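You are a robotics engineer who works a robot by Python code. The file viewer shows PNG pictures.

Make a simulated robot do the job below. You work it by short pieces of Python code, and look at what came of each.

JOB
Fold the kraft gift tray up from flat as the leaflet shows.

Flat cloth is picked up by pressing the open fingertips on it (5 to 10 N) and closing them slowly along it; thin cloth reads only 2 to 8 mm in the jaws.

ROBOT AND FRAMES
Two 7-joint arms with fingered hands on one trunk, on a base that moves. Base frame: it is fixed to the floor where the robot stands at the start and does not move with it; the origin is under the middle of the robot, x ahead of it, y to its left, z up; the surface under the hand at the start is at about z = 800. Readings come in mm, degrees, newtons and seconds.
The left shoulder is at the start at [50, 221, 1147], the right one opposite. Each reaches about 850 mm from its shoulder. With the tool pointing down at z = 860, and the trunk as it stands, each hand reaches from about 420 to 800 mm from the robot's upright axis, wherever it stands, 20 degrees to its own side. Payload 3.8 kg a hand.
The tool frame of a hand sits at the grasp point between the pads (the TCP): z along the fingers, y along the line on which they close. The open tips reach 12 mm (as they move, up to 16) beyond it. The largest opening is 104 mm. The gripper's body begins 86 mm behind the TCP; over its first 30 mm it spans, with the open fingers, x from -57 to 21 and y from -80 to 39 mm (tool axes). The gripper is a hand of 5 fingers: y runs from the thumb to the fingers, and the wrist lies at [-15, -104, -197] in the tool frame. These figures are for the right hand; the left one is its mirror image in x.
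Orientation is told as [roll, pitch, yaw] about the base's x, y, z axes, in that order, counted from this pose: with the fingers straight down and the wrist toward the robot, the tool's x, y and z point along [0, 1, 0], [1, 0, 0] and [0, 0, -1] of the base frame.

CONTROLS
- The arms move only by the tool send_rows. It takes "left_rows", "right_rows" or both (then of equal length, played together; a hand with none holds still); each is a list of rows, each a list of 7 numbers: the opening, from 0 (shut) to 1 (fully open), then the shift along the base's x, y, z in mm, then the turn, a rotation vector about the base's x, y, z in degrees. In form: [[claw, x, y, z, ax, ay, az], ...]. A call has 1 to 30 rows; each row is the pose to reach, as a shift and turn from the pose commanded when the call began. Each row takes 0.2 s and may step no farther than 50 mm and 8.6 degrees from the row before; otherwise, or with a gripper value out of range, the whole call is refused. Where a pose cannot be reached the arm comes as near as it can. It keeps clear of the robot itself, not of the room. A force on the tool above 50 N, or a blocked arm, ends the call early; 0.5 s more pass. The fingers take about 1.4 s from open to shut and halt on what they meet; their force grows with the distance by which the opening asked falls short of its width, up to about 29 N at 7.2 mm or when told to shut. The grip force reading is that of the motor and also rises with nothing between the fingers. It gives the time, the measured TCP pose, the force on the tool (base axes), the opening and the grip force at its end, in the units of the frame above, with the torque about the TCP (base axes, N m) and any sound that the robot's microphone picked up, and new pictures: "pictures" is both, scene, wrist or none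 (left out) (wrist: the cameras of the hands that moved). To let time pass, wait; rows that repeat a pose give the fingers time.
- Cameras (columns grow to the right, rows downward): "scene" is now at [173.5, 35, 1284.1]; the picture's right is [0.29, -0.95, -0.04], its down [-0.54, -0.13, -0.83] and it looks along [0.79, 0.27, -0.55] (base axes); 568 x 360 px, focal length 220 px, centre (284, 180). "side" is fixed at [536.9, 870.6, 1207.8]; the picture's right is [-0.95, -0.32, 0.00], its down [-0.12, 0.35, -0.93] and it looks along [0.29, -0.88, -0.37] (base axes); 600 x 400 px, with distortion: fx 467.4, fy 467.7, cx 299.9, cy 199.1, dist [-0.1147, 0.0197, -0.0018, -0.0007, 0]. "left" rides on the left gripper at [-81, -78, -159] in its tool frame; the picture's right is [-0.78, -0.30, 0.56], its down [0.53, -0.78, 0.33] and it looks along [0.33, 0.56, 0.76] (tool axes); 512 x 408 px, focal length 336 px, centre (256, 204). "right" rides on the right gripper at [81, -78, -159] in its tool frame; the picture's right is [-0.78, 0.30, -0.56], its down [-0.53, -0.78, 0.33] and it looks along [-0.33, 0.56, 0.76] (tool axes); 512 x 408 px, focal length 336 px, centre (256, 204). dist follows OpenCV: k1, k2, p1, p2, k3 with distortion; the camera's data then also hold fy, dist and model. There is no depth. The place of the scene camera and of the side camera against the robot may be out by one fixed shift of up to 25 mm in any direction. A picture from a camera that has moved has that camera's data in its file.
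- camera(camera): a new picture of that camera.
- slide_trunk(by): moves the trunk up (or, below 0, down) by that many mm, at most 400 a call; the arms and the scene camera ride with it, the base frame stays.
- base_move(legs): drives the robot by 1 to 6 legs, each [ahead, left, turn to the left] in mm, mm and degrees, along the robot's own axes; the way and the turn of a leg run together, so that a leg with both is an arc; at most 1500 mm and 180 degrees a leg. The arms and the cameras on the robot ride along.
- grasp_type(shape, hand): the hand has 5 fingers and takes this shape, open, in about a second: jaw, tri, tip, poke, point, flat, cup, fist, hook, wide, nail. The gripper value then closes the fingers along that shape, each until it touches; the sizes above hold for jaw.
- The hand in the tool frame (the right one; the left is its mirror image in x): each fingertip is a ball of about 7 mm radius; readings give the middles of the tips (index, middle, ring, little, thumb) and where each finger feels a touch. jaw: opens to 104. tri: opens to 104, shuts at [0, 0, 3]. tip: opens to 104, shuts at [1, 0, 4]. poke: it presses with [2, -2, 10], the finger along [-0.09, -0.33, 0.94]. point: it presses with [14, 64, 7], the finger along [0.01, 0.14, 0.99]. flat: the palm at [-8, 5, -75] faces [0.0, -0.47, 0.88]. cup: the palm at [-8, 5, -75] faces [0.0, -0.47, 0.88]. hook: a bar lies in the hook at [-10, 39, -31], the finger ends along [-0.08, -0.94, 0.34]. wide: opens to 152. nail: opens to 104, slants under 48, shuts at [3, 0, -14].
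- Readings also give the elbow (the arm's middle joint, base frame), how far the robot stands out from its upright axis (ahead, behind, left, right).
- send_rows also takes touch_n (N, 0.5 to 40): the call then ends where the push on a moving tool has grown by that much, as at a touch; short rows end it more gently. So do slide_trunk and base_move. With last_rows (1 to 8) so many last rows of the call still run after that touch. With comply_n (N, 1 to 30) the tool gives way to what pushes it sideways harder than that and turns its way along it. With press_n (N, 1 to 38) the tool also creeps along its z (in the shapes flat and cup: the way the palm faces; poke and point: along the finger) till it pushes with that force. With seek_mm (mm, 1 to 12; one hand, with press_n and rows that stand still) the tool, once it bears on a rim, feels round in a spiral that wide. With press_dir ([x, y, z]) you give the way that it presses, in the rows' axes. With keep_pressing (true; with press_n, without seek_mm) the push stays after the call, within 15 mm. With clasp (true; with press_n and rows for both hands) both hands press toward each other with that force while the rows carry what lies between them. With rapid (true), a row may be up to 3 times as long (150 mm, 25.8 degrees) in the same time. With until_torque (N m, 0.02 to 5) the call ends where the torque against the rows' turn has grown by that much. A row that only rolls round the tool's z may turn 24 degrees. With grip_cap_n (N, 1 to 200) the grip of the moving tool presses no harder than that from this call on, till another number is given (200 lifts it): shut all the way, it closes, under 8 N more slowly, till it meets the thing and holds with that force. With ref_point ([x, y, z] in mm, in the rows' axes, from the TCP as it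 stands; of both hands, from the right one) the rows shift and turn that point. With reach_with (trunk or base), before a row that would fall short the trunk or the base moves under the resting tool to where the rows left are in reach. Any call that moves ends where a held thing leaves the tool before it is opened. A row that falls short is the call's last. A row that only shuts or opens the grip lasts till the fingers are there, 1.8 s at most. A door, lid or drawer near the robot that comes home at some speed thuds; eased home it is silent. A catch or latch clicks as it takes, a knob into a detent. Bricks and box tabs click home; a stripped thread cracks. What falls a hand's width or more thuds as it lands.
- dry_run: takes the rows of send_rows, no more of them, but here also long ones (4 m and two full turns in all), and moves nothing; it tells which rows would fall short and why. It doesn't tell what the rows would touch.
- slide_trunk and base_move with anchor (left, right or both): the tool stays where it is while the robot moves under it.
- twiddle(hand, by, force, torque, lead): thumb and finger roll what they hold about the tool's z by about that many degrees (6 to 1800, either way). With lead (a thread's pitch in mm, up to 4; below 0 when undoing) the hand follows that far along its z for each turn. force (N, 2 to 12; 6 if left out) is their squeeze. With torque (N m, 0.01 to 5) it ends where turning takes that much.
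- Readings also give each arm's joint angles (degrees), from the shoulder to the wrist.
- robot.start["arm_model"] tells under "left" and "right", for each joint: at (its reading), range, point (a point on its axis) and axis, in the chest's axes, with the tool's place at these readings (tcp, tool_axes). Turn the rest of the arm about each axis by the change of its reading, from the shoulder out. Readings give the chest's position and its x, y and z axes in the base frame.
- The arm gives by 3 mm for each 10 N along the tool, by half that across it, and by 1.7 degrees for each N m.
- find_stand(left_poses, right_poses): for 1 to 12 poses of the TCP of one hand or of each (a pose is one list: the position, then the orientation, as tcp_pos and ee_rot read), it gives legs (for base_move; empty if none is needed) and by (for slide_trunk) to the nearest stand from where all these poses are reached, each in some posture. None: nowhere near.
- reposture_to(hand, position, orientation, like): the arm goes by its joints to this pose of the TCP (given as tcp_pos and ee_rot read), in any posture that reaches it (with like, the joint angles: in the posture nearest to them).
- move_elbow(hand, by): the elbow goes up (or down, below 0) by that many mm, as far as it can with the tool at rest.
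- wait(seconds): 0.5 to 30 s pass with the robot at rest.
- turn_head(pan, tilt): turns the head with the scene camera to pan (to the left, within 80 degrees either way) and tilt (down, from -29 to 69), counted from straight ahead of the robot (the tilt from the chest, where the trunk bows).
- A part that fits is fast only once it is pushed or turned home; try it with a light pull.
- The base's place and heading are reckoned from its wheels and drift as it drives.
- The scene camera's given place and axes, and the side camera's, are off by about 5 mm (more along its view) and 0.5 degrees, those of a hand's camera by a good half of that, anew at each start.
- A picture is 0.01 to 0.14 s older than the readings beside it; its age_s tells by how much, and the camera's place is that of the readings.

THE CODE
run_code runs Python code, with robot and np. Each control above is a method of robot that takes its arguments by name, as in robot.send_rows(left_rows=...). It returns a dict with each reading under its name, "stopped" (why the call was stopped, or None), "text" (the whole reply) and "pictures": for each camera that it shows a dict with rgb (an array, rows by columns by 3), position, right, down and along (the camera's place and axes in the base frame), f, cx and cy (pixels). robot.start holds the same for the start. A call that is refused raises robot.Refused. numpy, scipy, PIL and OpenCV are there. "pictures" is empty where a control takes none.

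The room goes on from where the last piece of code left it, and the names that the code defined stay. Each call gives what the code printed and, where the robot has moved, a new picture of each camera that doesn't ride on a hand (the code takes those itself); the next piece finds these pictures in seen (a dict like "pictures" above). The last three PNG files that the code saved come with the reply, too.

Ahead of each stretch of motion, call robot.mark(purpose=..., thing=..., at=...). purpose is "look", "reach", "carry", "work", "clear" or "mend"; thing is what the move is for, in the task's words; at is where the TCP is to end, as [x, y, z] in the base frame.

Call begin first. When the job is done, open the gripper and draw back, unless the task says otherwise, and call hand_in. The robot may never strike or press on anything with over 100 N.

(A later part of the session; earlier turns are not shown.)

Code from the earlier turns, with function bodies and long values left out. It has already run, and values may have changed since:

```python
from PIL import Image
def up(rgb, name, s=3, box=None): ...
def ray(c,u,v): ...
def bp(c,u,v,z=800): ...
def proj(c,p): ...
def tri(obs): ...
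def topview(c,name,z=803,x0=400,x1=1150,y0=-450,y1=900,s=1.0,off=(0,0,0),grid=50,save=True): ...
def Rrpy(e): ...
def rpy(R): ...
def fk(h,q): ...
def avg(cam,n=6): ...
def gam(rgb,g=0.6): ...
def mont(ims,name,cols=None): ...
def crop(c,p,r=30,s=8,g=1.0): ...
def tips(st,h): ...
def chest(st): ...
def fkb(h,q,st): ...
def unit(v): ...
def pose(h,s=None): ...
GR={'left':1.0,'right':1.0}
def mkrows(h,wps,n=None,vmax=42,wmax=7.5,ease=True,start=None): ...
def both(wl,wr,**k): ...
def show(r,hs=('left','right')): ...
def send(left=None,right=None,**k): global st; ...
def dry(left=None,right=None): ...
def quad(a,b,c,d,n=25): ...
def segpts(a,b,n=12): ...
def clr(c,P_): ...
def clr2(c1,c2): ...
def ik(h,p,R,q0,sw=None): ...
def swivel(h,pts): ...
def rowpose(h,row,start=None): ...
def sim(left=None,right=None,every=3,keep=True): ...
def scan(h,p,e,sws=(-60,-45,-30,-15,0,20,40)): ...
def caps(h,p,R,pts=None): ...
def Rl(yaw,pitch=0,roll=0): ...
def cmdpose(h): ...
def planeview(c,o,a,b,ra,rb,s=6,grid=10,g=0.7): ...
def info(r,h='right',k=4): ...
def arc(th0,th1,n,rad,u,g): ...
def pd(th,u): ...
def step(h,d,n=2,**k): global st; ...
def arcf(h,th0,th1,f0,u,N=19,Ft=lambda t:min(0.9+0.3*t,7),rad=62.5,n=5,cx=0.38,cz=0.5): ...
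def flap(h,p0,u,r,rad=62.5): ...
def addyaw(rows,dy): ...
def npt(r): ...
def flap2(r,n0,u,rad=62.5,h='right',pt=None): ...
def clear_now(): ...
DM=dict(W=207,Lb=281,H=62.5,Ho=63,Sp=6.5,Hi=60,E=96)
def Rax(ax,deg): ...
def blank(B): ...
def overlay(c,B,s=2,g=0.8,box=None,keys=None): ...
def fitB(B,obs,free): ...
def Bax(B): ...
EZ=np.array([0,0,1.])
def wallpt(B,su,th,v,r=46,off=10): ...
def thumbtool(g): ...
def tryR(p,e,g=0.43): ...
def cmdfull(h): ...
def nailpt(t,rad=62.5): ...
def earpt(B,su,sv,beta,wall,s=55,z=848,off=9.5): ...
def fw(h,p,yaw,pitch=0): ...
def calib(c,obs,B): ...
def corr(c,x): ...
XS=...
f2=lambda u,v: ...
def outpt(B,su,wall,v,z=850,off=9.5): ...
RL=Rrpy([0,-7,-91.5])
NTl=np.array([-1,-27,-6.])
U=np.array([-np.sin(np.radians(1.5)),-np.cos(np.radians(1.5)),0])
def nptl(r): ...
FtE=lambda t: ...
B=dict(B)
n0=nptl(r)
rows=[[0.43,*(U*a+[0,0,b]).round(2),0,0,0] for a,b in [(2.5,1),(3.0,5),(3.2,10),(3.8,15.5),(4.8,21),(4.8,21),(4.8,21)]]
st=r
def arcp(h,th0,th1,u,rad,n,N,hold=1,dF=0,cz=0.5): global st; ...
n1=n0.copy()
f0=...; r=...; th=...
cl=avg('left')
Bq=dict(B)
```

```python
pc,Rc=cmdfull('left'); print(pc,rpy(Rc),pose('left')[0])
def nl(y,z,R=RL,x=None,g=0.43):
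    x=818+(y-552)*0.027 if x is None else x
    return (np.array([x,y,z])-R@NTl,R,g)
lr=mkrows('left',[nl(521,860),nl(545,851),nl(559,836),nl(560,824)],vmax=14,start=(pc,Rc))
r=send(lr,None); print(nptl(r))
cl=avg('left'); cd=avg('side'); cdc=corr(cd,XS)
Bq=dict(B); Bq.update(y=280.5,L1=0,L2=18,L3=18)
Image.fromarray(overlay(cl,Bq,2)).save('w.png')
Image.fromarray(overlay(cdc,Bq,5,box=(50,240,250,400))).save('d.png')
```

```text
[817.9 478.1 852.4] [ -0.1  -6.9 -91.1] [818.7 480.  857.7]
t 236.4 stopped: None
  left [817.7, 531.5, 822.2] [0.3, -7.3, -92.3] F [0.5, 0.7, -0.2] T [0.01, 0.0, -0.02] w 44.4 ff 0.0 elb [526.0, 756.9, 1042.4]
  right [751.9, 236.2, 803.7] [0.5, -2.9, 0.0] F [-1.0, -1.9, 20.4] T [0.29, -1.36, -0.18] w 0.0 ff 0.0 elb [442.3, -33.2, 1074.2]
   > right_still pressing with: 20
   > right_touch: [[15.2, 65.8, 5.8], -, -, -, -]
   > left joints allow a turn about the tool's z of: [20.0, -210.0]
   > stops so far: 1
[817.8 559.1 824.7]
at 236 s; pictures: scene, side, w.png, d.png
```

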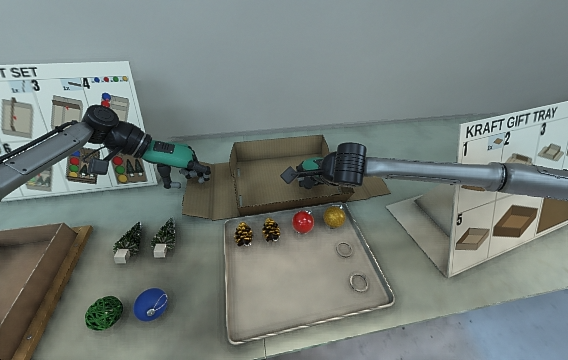

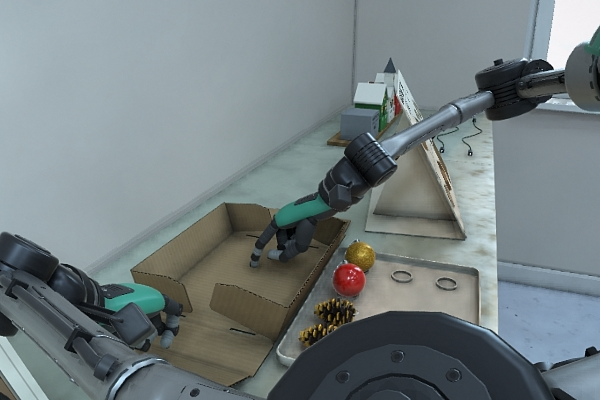

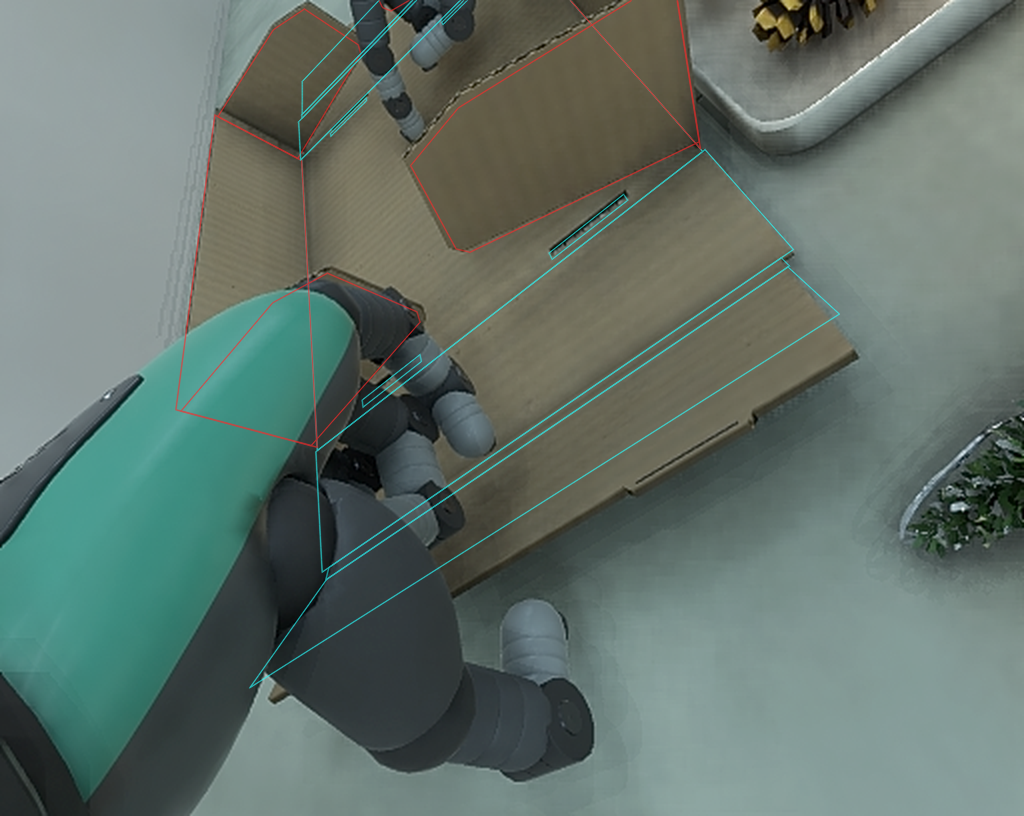

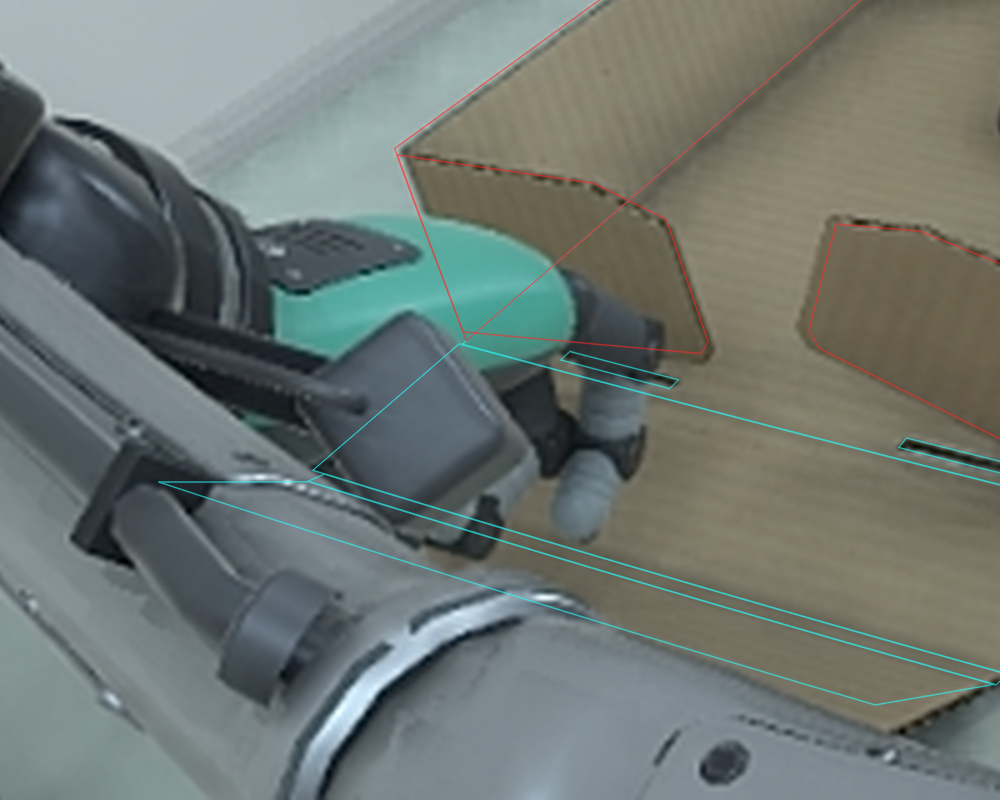

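```python
obs=[(cl,'L3',3,853/2,351/2),(cl,'L3',2,270/2,697/2),(cl,'L1',3,792/2,251/2)]
Bq=fitB(Bq,obs,['L3','L1'])
print(blank(Bq)['L3'])
Image.fromarray(overlay(cl,Bq,2)).save('w.png')
```

```text
{'x': 809.5, 'y': 280.5, 'yaw': -1.55, 'N': 73, 'F': 76, 'FR': 97, 'FL': 84, 'NR': 97, 'NL': 89, 'L1': -1.1, 'L2': 18, 'L3': 12.5} res [ 2.4 -4.2 -0.2  3.1  1.3  0.4]
[[715.2 493.3 802.2]
 [915.1 487.9 802.2]
 [914.1 540.7 831.9]
 [719.1 546.  831.9]]
at 236 s; pictures: w.png
```

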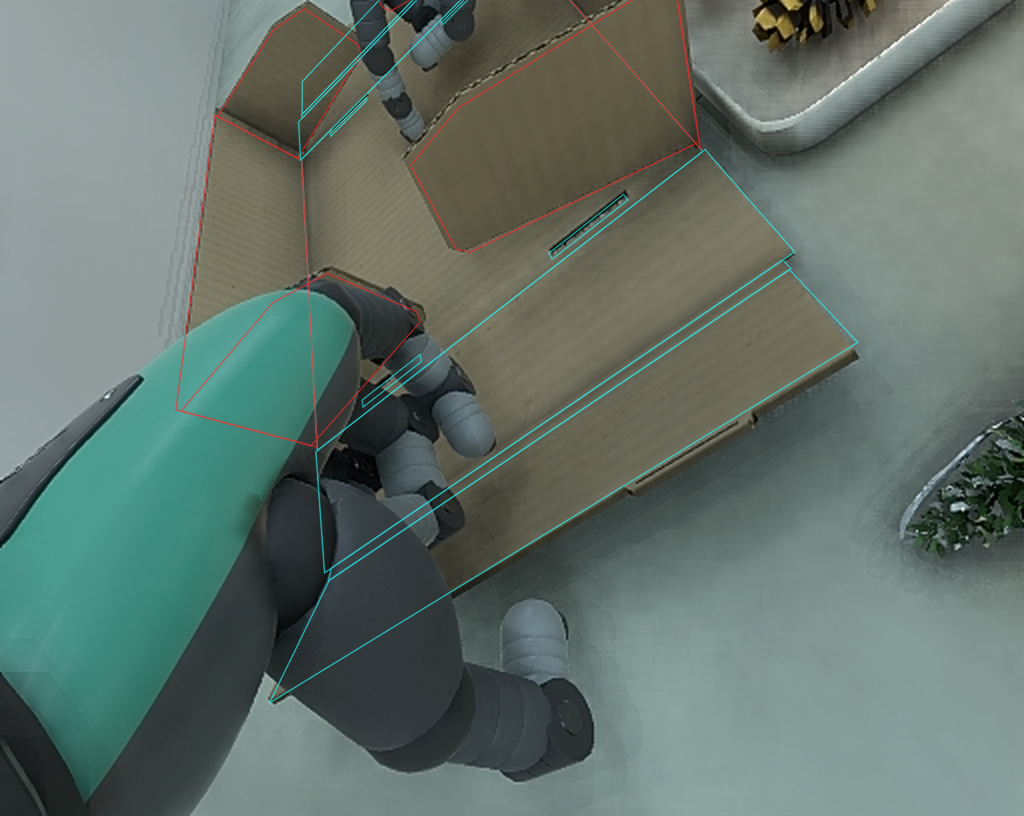

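```python
H0=np.array([421.0,801.5])
def ballpt(t1,phi,rc,off=8.5):
    a=np.radians(t1); s=np.radians(t1+phi)
    return H0+66.7*np.array([np.cos(a),np.sin(a)])+rc*np.array([np.cos(s),np.sin(s)])+off*np.array([np.sin(s),-np.cos(s)])
BT=np.array([-0.4,-30.2,-15.4])
def bl(yz,R=RL,g=0.43): 
    y,z=yz; return (np.array([818+(y-552)*0.027,y,z])-R@BT,R,g)
print(ballpt(0,28,47),ballpt(10,36,48),ballpt(25,42,48),ballpt(45,42,48))
wp=[bl((558,818)),bl((543,815)),bl(ballpt(0,28,48)),bl(ballpt(10,37,48)),bl(ballpt(25,42,48)),bl(ballpt(45,43,48))]
lr=mkrows('left',wp,vmax=13,start=cmdpose('left')); print(len(lr))
r=send(lr,None); info(r,'left',4)
cl=avg('left'); cs=avg('scene')
Bq.update(L1=45,L2=21,L3=21)
Image.fromarray(overlay(cl,Bq,2)).save('w.png'); up(cs['rgb'],'s.png',5,box=(130,90,300,240))
```

```text
[533.2 816.1] [526.1 841.7] [508.  870.6] [479.2 896.2]
13
t 239.3 stopped: None
  left [815.8, 446.5, 884.6] [0.0, -6.8, -91.6] F [0.1, 1.6, -0.7] T [-0.03, -0.01, -0.01] w 44.0 ff 0.0 elb [546.1, 726.1, 1067.6]
  right [752.0, 236.4, 803.6] [0.5, -2.9, 0.0] F [-0.9, -2.5, 20.2] T [0.3, -1.35, -0.14] w 95.8 ff 0.0 elb [442.3, -33.2, 1074.2]
   > left_touch: [-, -, -, -, [-0.7, -23.0, -13.8]]
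   > right_still pressing with: 20
   > right_touch: [[14.8, 66.6, 5.4], -, -, -, -]
   > left joints allow a turn about the tool's z of: [30.0, -190.0]
   > stops so far: 1
  tip [815.5 478.1 895.5] tool [-1.2, -30.1, -14.6] touch [None, None, None, None, [-0.7, -23.0, -13.8]]
  touch 4 [815.8 471.  895.6] rel [ 0.3 -7.2  0. ]
at 239 s; pictures: scene, side, w.png, s.png
```

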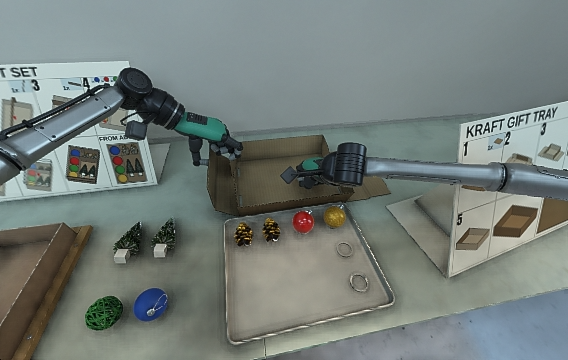

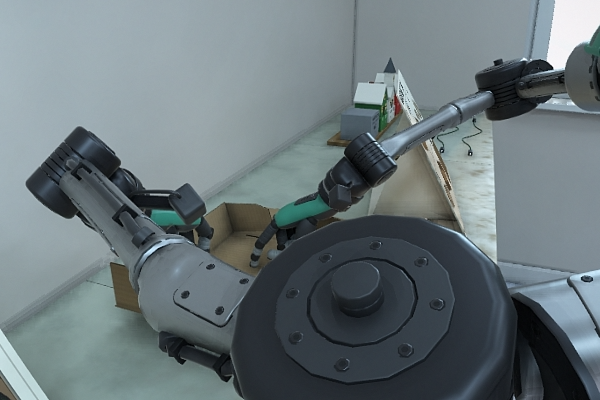

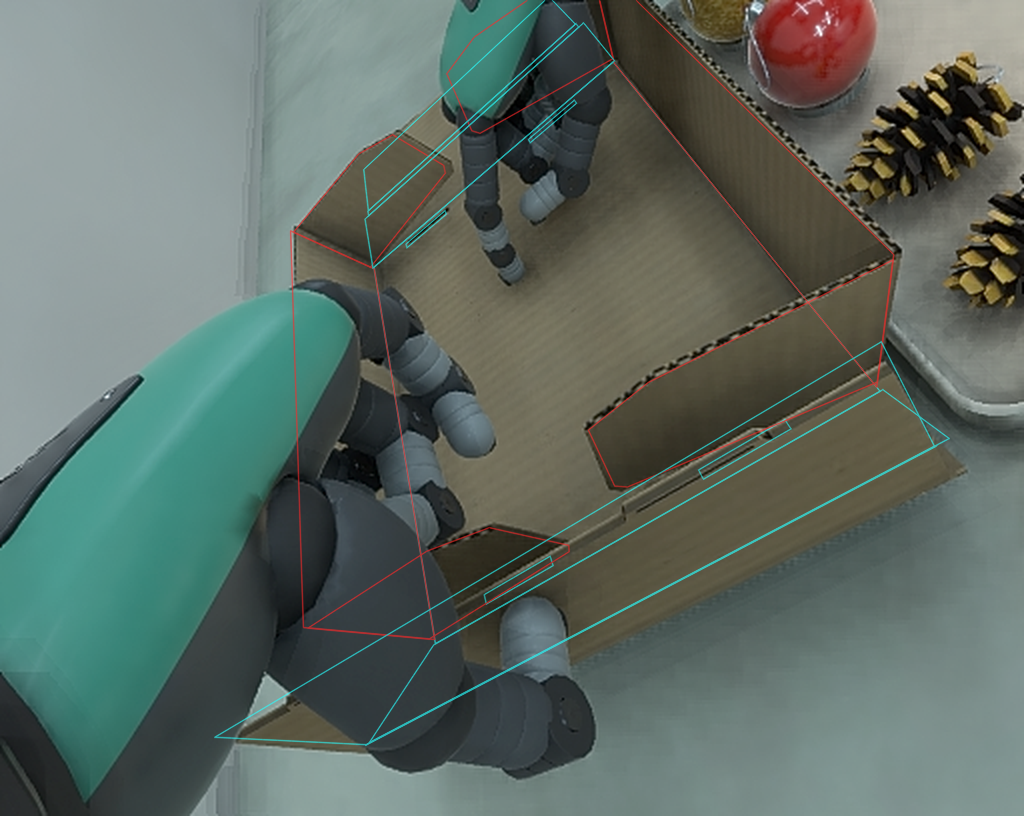

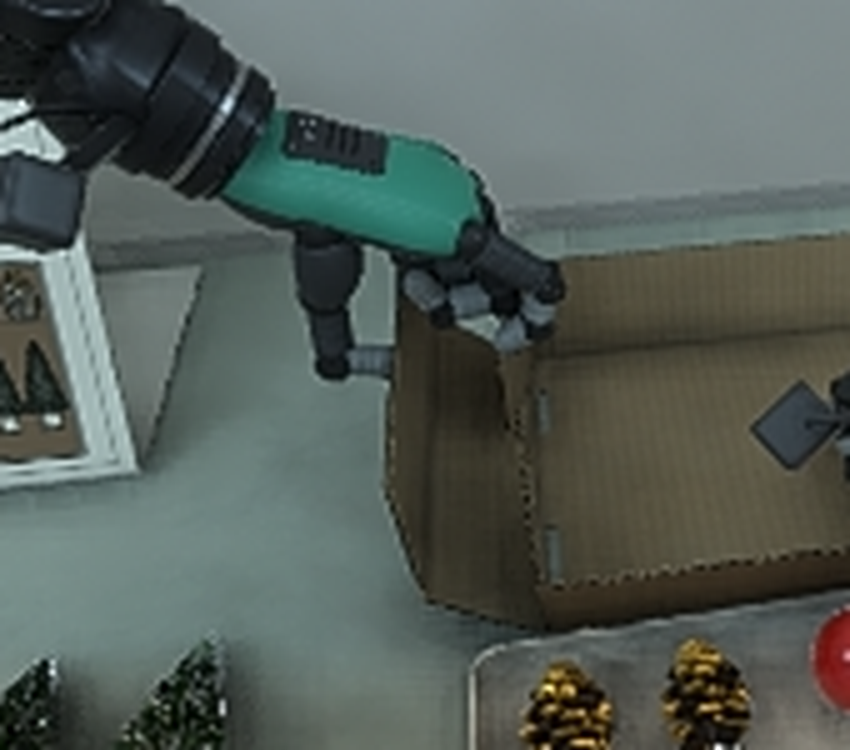

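```python
obs=[(cl,'L3',3,885/2,363/2),(cl,'L3',2,238/2,737/2),(cl,'L1',3,966/2,470/2)]
Bq=fitB(Bq,obs,['L3','L1'])
print(blank(Bq)['L3'], blank(Bq)['L1'])
Image.fromarray(overlay(cl,Bq,2)).save('w.png')
Fs=[robot.camera(camera='left') for _ in range(12)]
print(Fs[0].keys())
```

```text
{'x': 809.5, 'y': 280.5, 'yaw': -1.55, 'N': 73, 'F': 76, 'FR': 97, 'FL': 84, 'NR': 97, 'NL': 89, 'L1': 36.3, 'L2': 21, 'L3': 37.0} res [ 1.5 -1.7  0.6  0.2  1.6 -0.8]
[[714.8 478.3 844.6]
 [914.7 472.9 844.6]
 [912.1 468.4 904.9]
 [717.2 473.7 904.9]] [[708.8 423.8 801.5]
 [917.8 418.1 801.5]
 [919.1 469.3 839.1]
 [710.2 474.9 839.1]]
dict_keys(['stopped', 'text', 'taken', 'pictures'])
at 239 s; pictures: w.png
```

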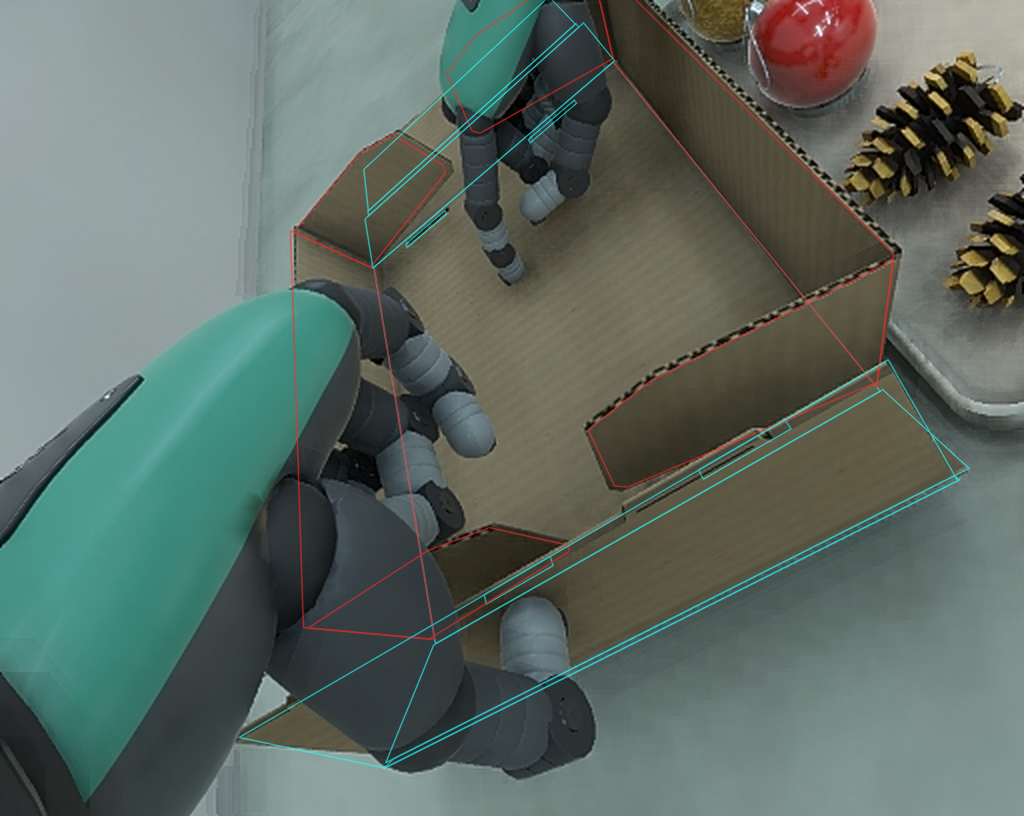

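```python
def circ(a,D=110): a=np.radians(a); return H0+D*np.array([np.cos(a),np.sin(a)])
wp=[bl(circ(a,D)) for a,D in [(72,110.3),(86,110.5),(100,111),(114,111.5)]]
lr=mkrows('left',wp,vmax=14,start=cmdpose('left')); print(len(lr),[w[0].round() for w in wp])
sim(lr,None); dry(lr,None)
```

```text
10 [array([815., 423., 895.]), array([814., 397., 900.]), array([814., 370., 899.]), array([813., 344., 892.])]
2  l [815. 422. 895.] e0 q[ 80.  19. -70.  58. 107. -70. -63.] (42, 'fore') (133, 'wrist') (110, 'fing', 'palmA')
5  l [814. 383. 900.] e0 q[ 82.  14. -71.  55. 106. -68. -60.] (42, 'fore') (154, 'wrist') (76, 'fing', 'palmA')
8  l [813. 347. 893.] e0 q[ 82.   8. -72.  51. 105. -66. -60.] (42, 'fore') (173, 'wrist') (46, 'fing', 'palmA')
9  l [813. 344. 892.] e0 q[ 82.   8. -72.  50. 105. -66. -60.] (42, 'fore') (175, 'wrist') (43, 'fing', 'palmA')
every row is in reach
left fingertips at the last pose, as now bent (base frame): [[811.0, 317.0, 909.0], [822.0, 353.0, 938.0], [838.0, 357.0, 945.0], [850.0, 359.0, 952.0], [812.0, 376.0, 903.0]]
at 239 s; pictures: scene, side
```

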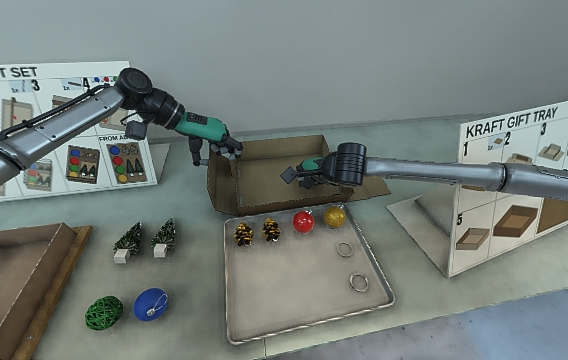

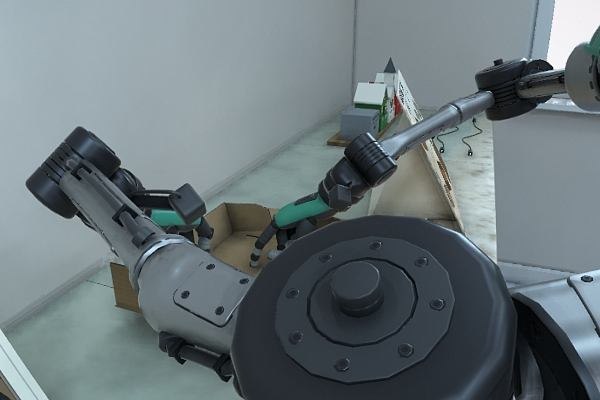

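```python
wp=[bl(circ(a,D)) for a,D in [(72,109.8),(86,109.6),(100,109.5),(113,109.5)]]
lr=mkrows('left',wp,vmax=14,start=cmdpose('left')); lr+= [lr[-1]]
r=send(lr,None); info(r,'left',4)
cl=avg('left'); cs=avg('scene'); cr=avg('right')
Bq.update(L1=88,L2=30,L3=30)
Image.fromarray(overlay(cl,Bq,2)).save('w.png'); up(cs['rgb'],'s.png',6,box=(180,100,340,230)); up(gam(cr['rgb'],0.8),'r.png',2)
```

```text
t 241.7 stopped: None
  left [811.8, 346.7, 890.7] [0.0, -7.1, -91.2] F [0.4, 1.0, 1.3] T [0.0, -0.02, 0.03] w 44.0 ff 0.0 elb [561.2, 657.4, 1073.0]
  right [751.7, 236.5, 803.6] [0.5, -2.9, 0.1] F [-2.5, -1.5, 19.5] T [0.29, -1.34, -0.13] w 0.2 ff 0.0 elb [442.3, -33.2, 1074.2]
   > left_touch: [-, -, -, -, [2.6, -24.8, -6.9]]
   > right_still pressing with: 20
   > right_touch: [[15.3, 65.5, 4.6], -, -, -, -]
   > left joints allow a turn about the tool's z of: [20.0, -160.0]
   > stops so far: 1
  tip [811.1 378.6 902.2] tool [-1.4, -30.2, -15.4] touch [None, None, None, None, [2.6, -24.8, -6.9]]
  touch 4 [814.9 372.1 894.5] rel [ 3.9 -6.5 -7.8]
at 242 s; pictures: scene, side, w.png, s.png, r.png
```

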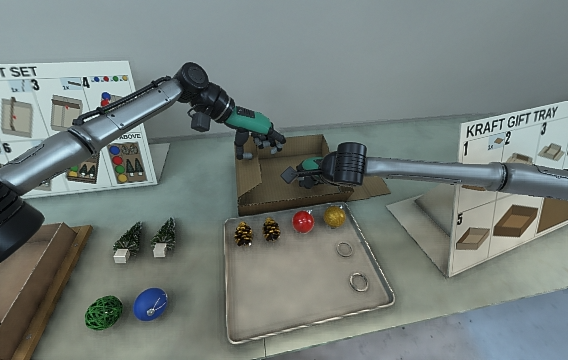

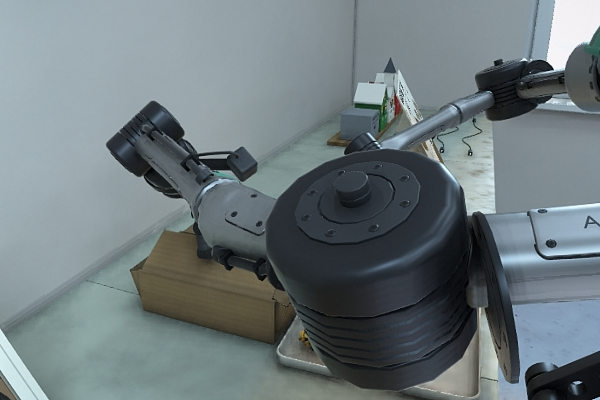

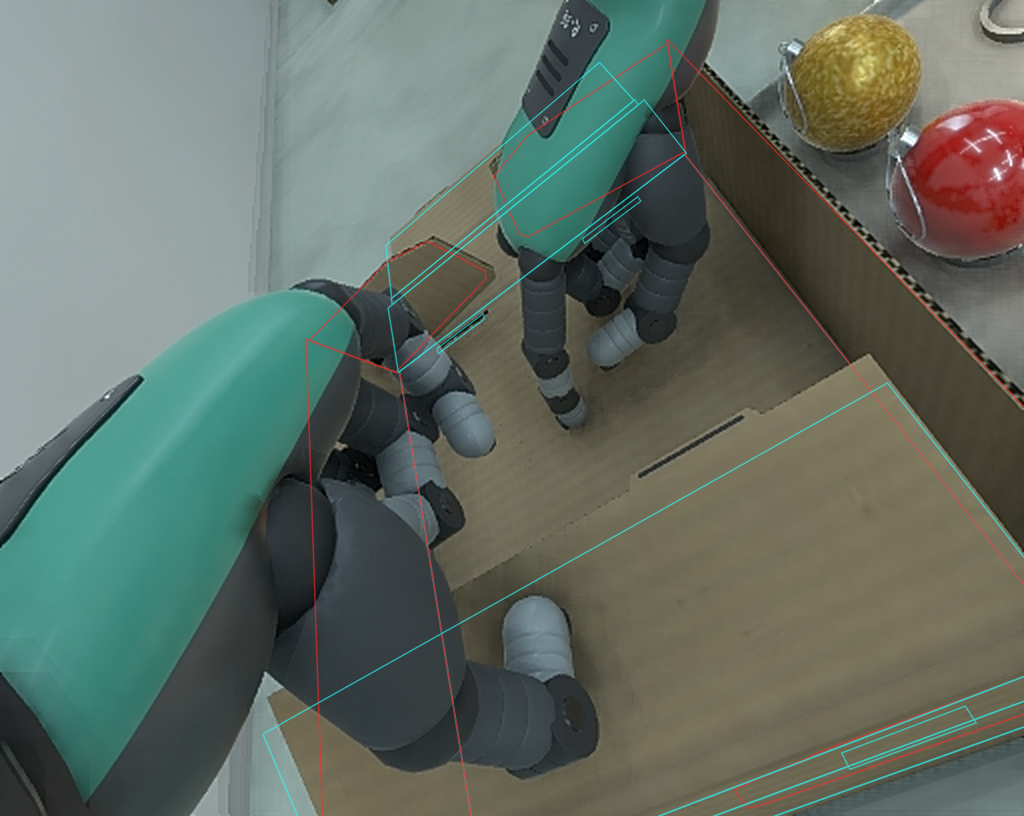

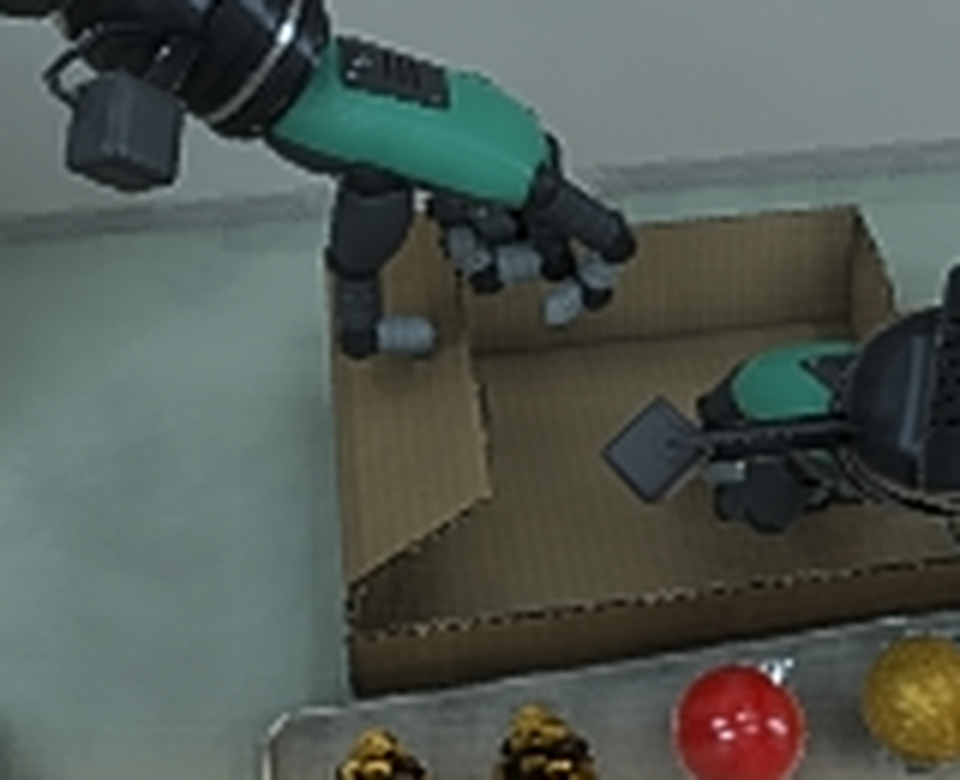

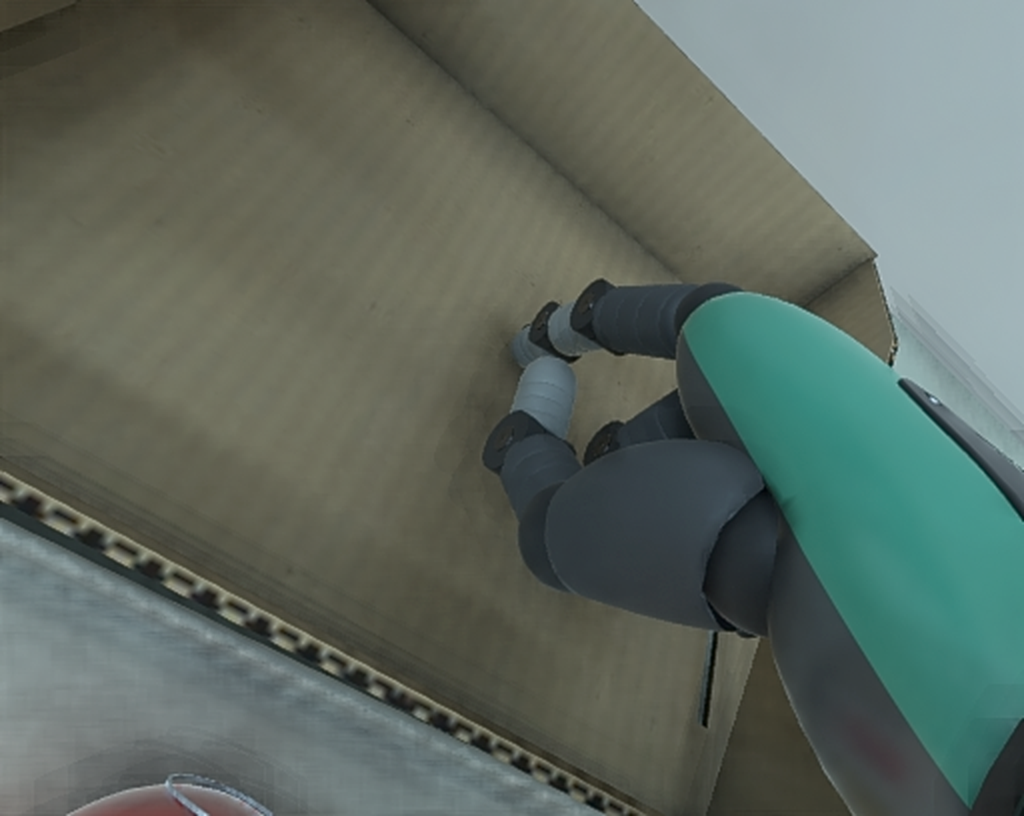

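```python
RJ=Rrpy([0,-6,-91.5])
wp=[bl(circ(96,110)),bl(circ(78,112)),bl((474,908)),bl((510,930)),(np.array([811,546,922.]),RJ,0.43)]
lr=mkrows('left',wp,vmax=24,start=cmdpose('left')); print(len(lr))
sim(lr,None)
robot.mark(purpose='reach',thing='left inner wall of the gift tray',at=[811,546,922])
r=send(lr,None)
cl=avg('left'); cs=avg('scene')
Bq.update(L1=47,L2=20,L3=20)
Image.fromarray(overlay(cl,Bq,2)).save('w.png'); up(cs['rgb'],'s.png',6,box=(150,100,310,230))
```

```text
11
2  l [813. 392. 900.] e0 q[ 81.  16. -70.  57. 105. -69. -60.] (41, 'fore') (150, 'wrist') (83, 'fing', 'palmA')
5  l [815. 458. 905.] e0 q[ 80.  24. -67.  61. 107. -73. -64.] (41, 'fore') (128, 'flange') (141, 'fing', 'cam')
8  l [813. 522. 922.] e0 q[ 80.  31. -64.  64. 108. -78. -66.] (41, 'fore') (106, 'thumb') (177, 'fing', 'cam')
10  l [810. 546. 922.] e0 q[ 79.  34. -63.  65. 109. -79. -67.] (41, 'fore') (102, 'thumb') (193, 'fing', 'cam')
t 244.3 stopped: None
  left [811.7, 547.5, 920.9] [0.1, -6.1, -91.6] F [-0.5, 0.0, -0.6] T [0.01, 0.03, -0.02] w 44.0 ff 0.1 elb [523.4, 784.7, 1080.4]
  right [751.8, 236.3, 803.6] [0.6, -2.9, 0.0] F [-2.5, -3.5, 20.0] T [0.25, -1.35, -0.15] w 0.2 ff 0.0 elb [442.3, -33.2, 1074.2]
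   > right_still pressing with: 20
   > right_touch: [[15.1, 67.5, 5.5], -, -, -, -]
   > left joints allow a turn about the tool's z of: [40.0, -220.0]
   > stops so far: 1
at 244 s; pictures: scene, side, w.png, s.png
```

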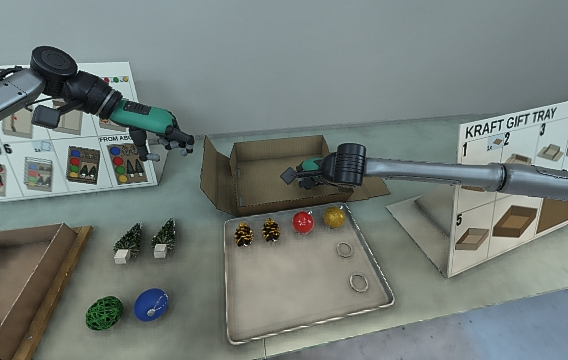

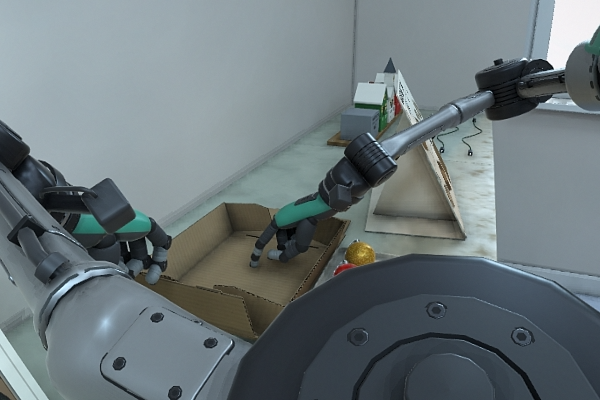

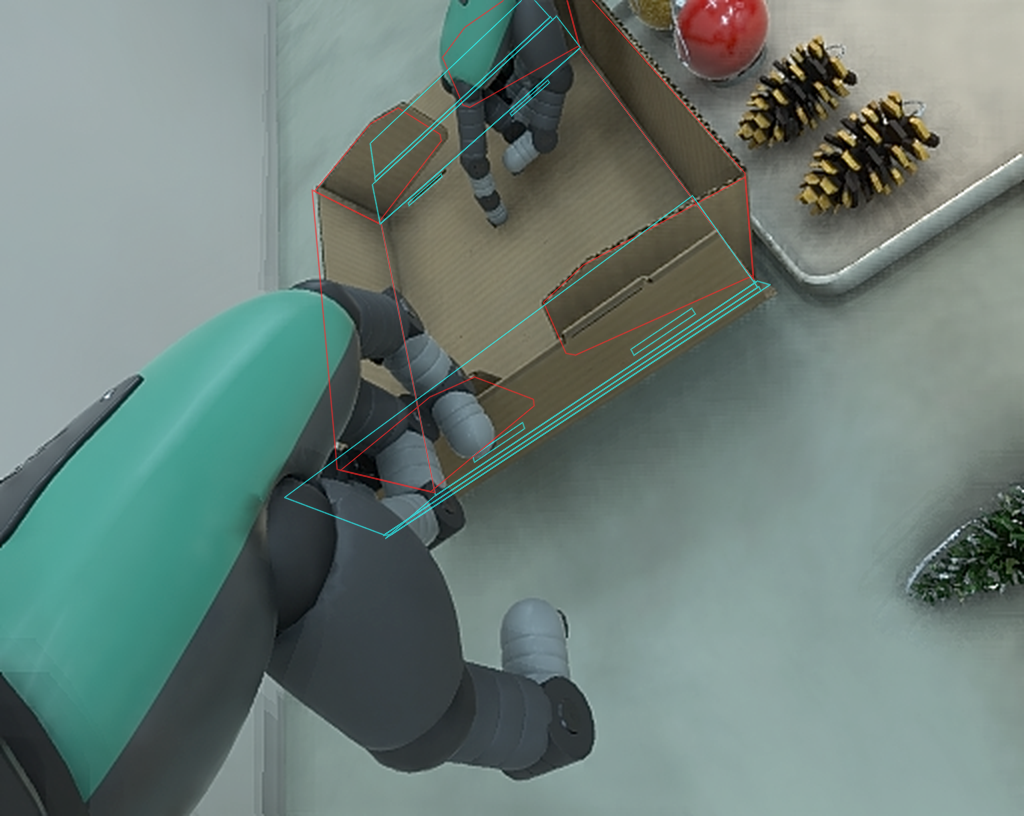

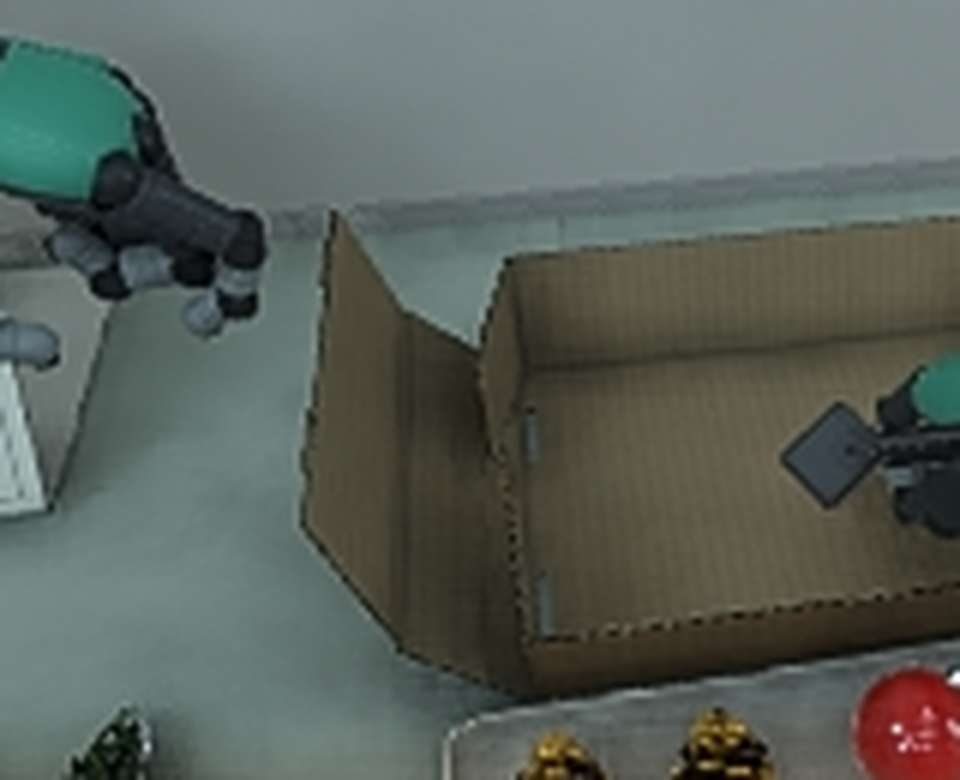

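```python
obs=[(cl,'L3',3,716/2,230/2),(cl,'L3',(2,3),500/2,384/2),(cl,'L1',3,777/2,291/2),(cl,'L1',(2,3),480/2,492/2)]
Bq=fitB(Bq,obs,['L3','L1'])
print(blank(Bq)['L3'])
st=robot.grasp_type(shape='jaw',hand='left'); GR['left']=1.0; show(st); print(st['left_fingertips'])
cl=avg('left'); Image.fromarray(overlay(cl,Bq,2)).save('w.png')
```

```text
{'x': 809.5, 'y': 280.5, 'yaw': -1.55, 'N': 73, 'F': 76, 'FR': 97, 'FL': 84, 'NR': 97, 'NL': 89, 'L1': 42.7, 'L2': 20, 'L3': 14.7} res [ 0.5 -0.2  0.1 -0.   1.9  1.6]
[[714.7 473.3 850.3]
 [914.6 467.9 850.3]
 [912.5 481.1 909.4]
 [717.5 486.4 909.4]]
t 245.2 stopped: None
  left [811.7, 547.1, 920.8] [0.0, -6.0, -91.6] F [-0.3, -0.8, -0.4] T [0.0, 0.01, 0.0] w 92.1 ff 0.1 elb [523.4, 784.7, 1080.4]
  right [751.8, 236.3, 803.6] [0.6, -2.9, 0.0] F [-1.4, -3.1, 19.8] T [0.29, -1.35, -0.16] w 0.2 ff 0.1 elb [442.3, -33.2, 1074.2]
   > right_still pressing with: 20
   > right_touch: [[14.4, 66.3, 4.3], -, -, -, -]
   > stops so far: 1
[[-6.3, 56.0, 2.9], [11.3, 53.3, 3.7], [27.6, 52.3, 2.0], [43.5, 49.5, -14.6], [-1.4, -58.3, 2.1]]
at 245 s; pictures: scene, side, w.png
```

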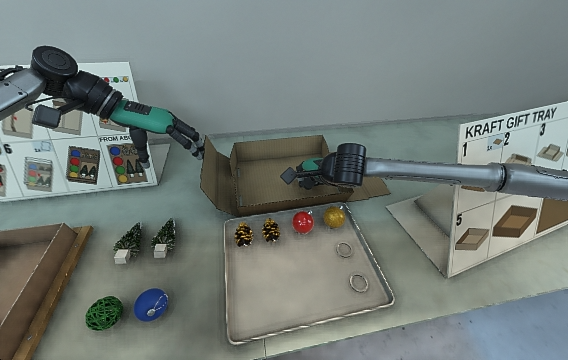

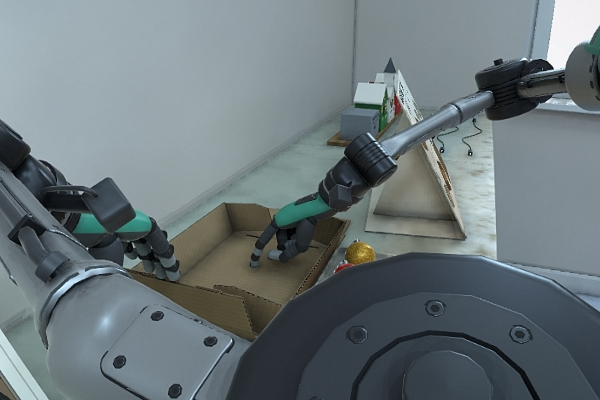

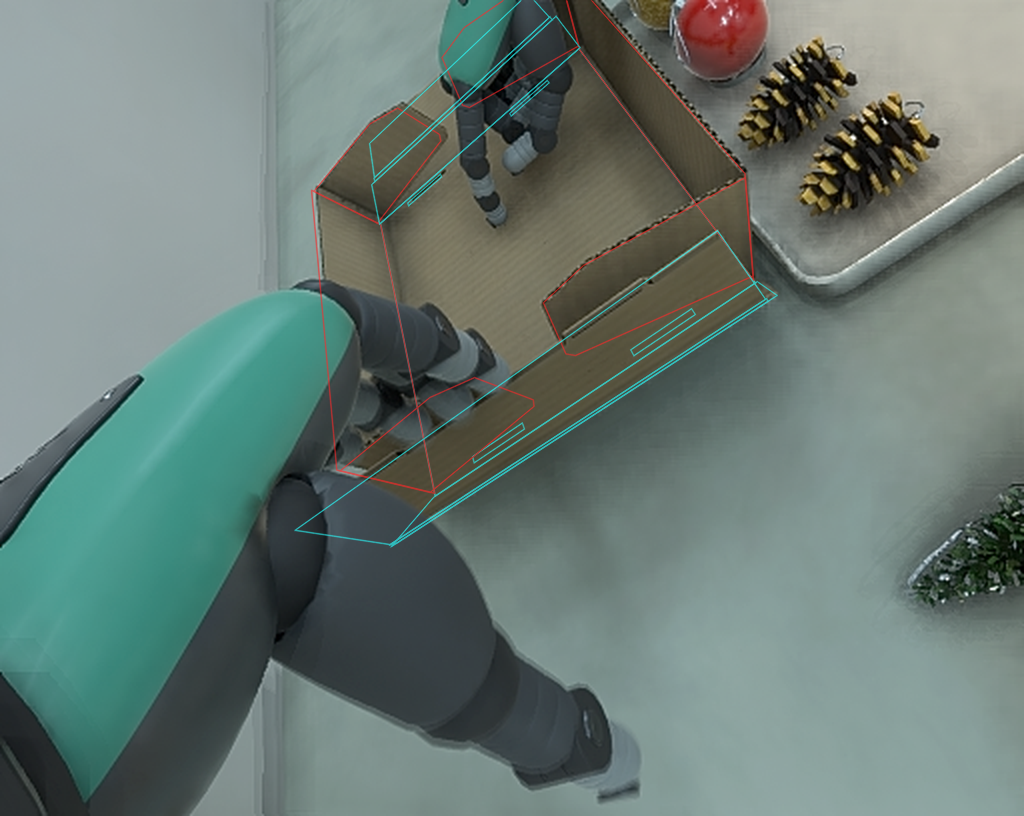

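```python
cl=avg('left'); up(gam(cl['rgb'],0.8),'w.png',4,box=(120,110,400,300))
cs=avg('scene'); up(cs['rgb'],'s.png',7,box=(130,100,270,220))
d=robot.dry_run(left_rows=[[1,0,0,0,0,0,0]]); print(d['text'])
for t in np.array(d['left fingertips at the last pose, as now bent (base frame)']): print(t,(proj(cl,t[None])[0]-[120,110])*4)
```

```text
every row is in reach
left fingertips at the last pose, as now bent (base frame): [[803.0, 488.0, 925.0], [820.0, 487.0, 924.0], [836.0, 487.0, 928.0], [852.0, 492.0, 945.0], [812.0, 606.0, 915.0]]
[803. 488. 925.] [477.9 299.6]
[820. 487. 924.] [405.  355.3]
[836. 487. 928.] [321.3 397.5]
[852. 492. 945.] [184.1 431.6]
[812. 606. 915.] [ 701.7 1076.5]
at 245 s; pictures: scene, side, w.png, s.png
```

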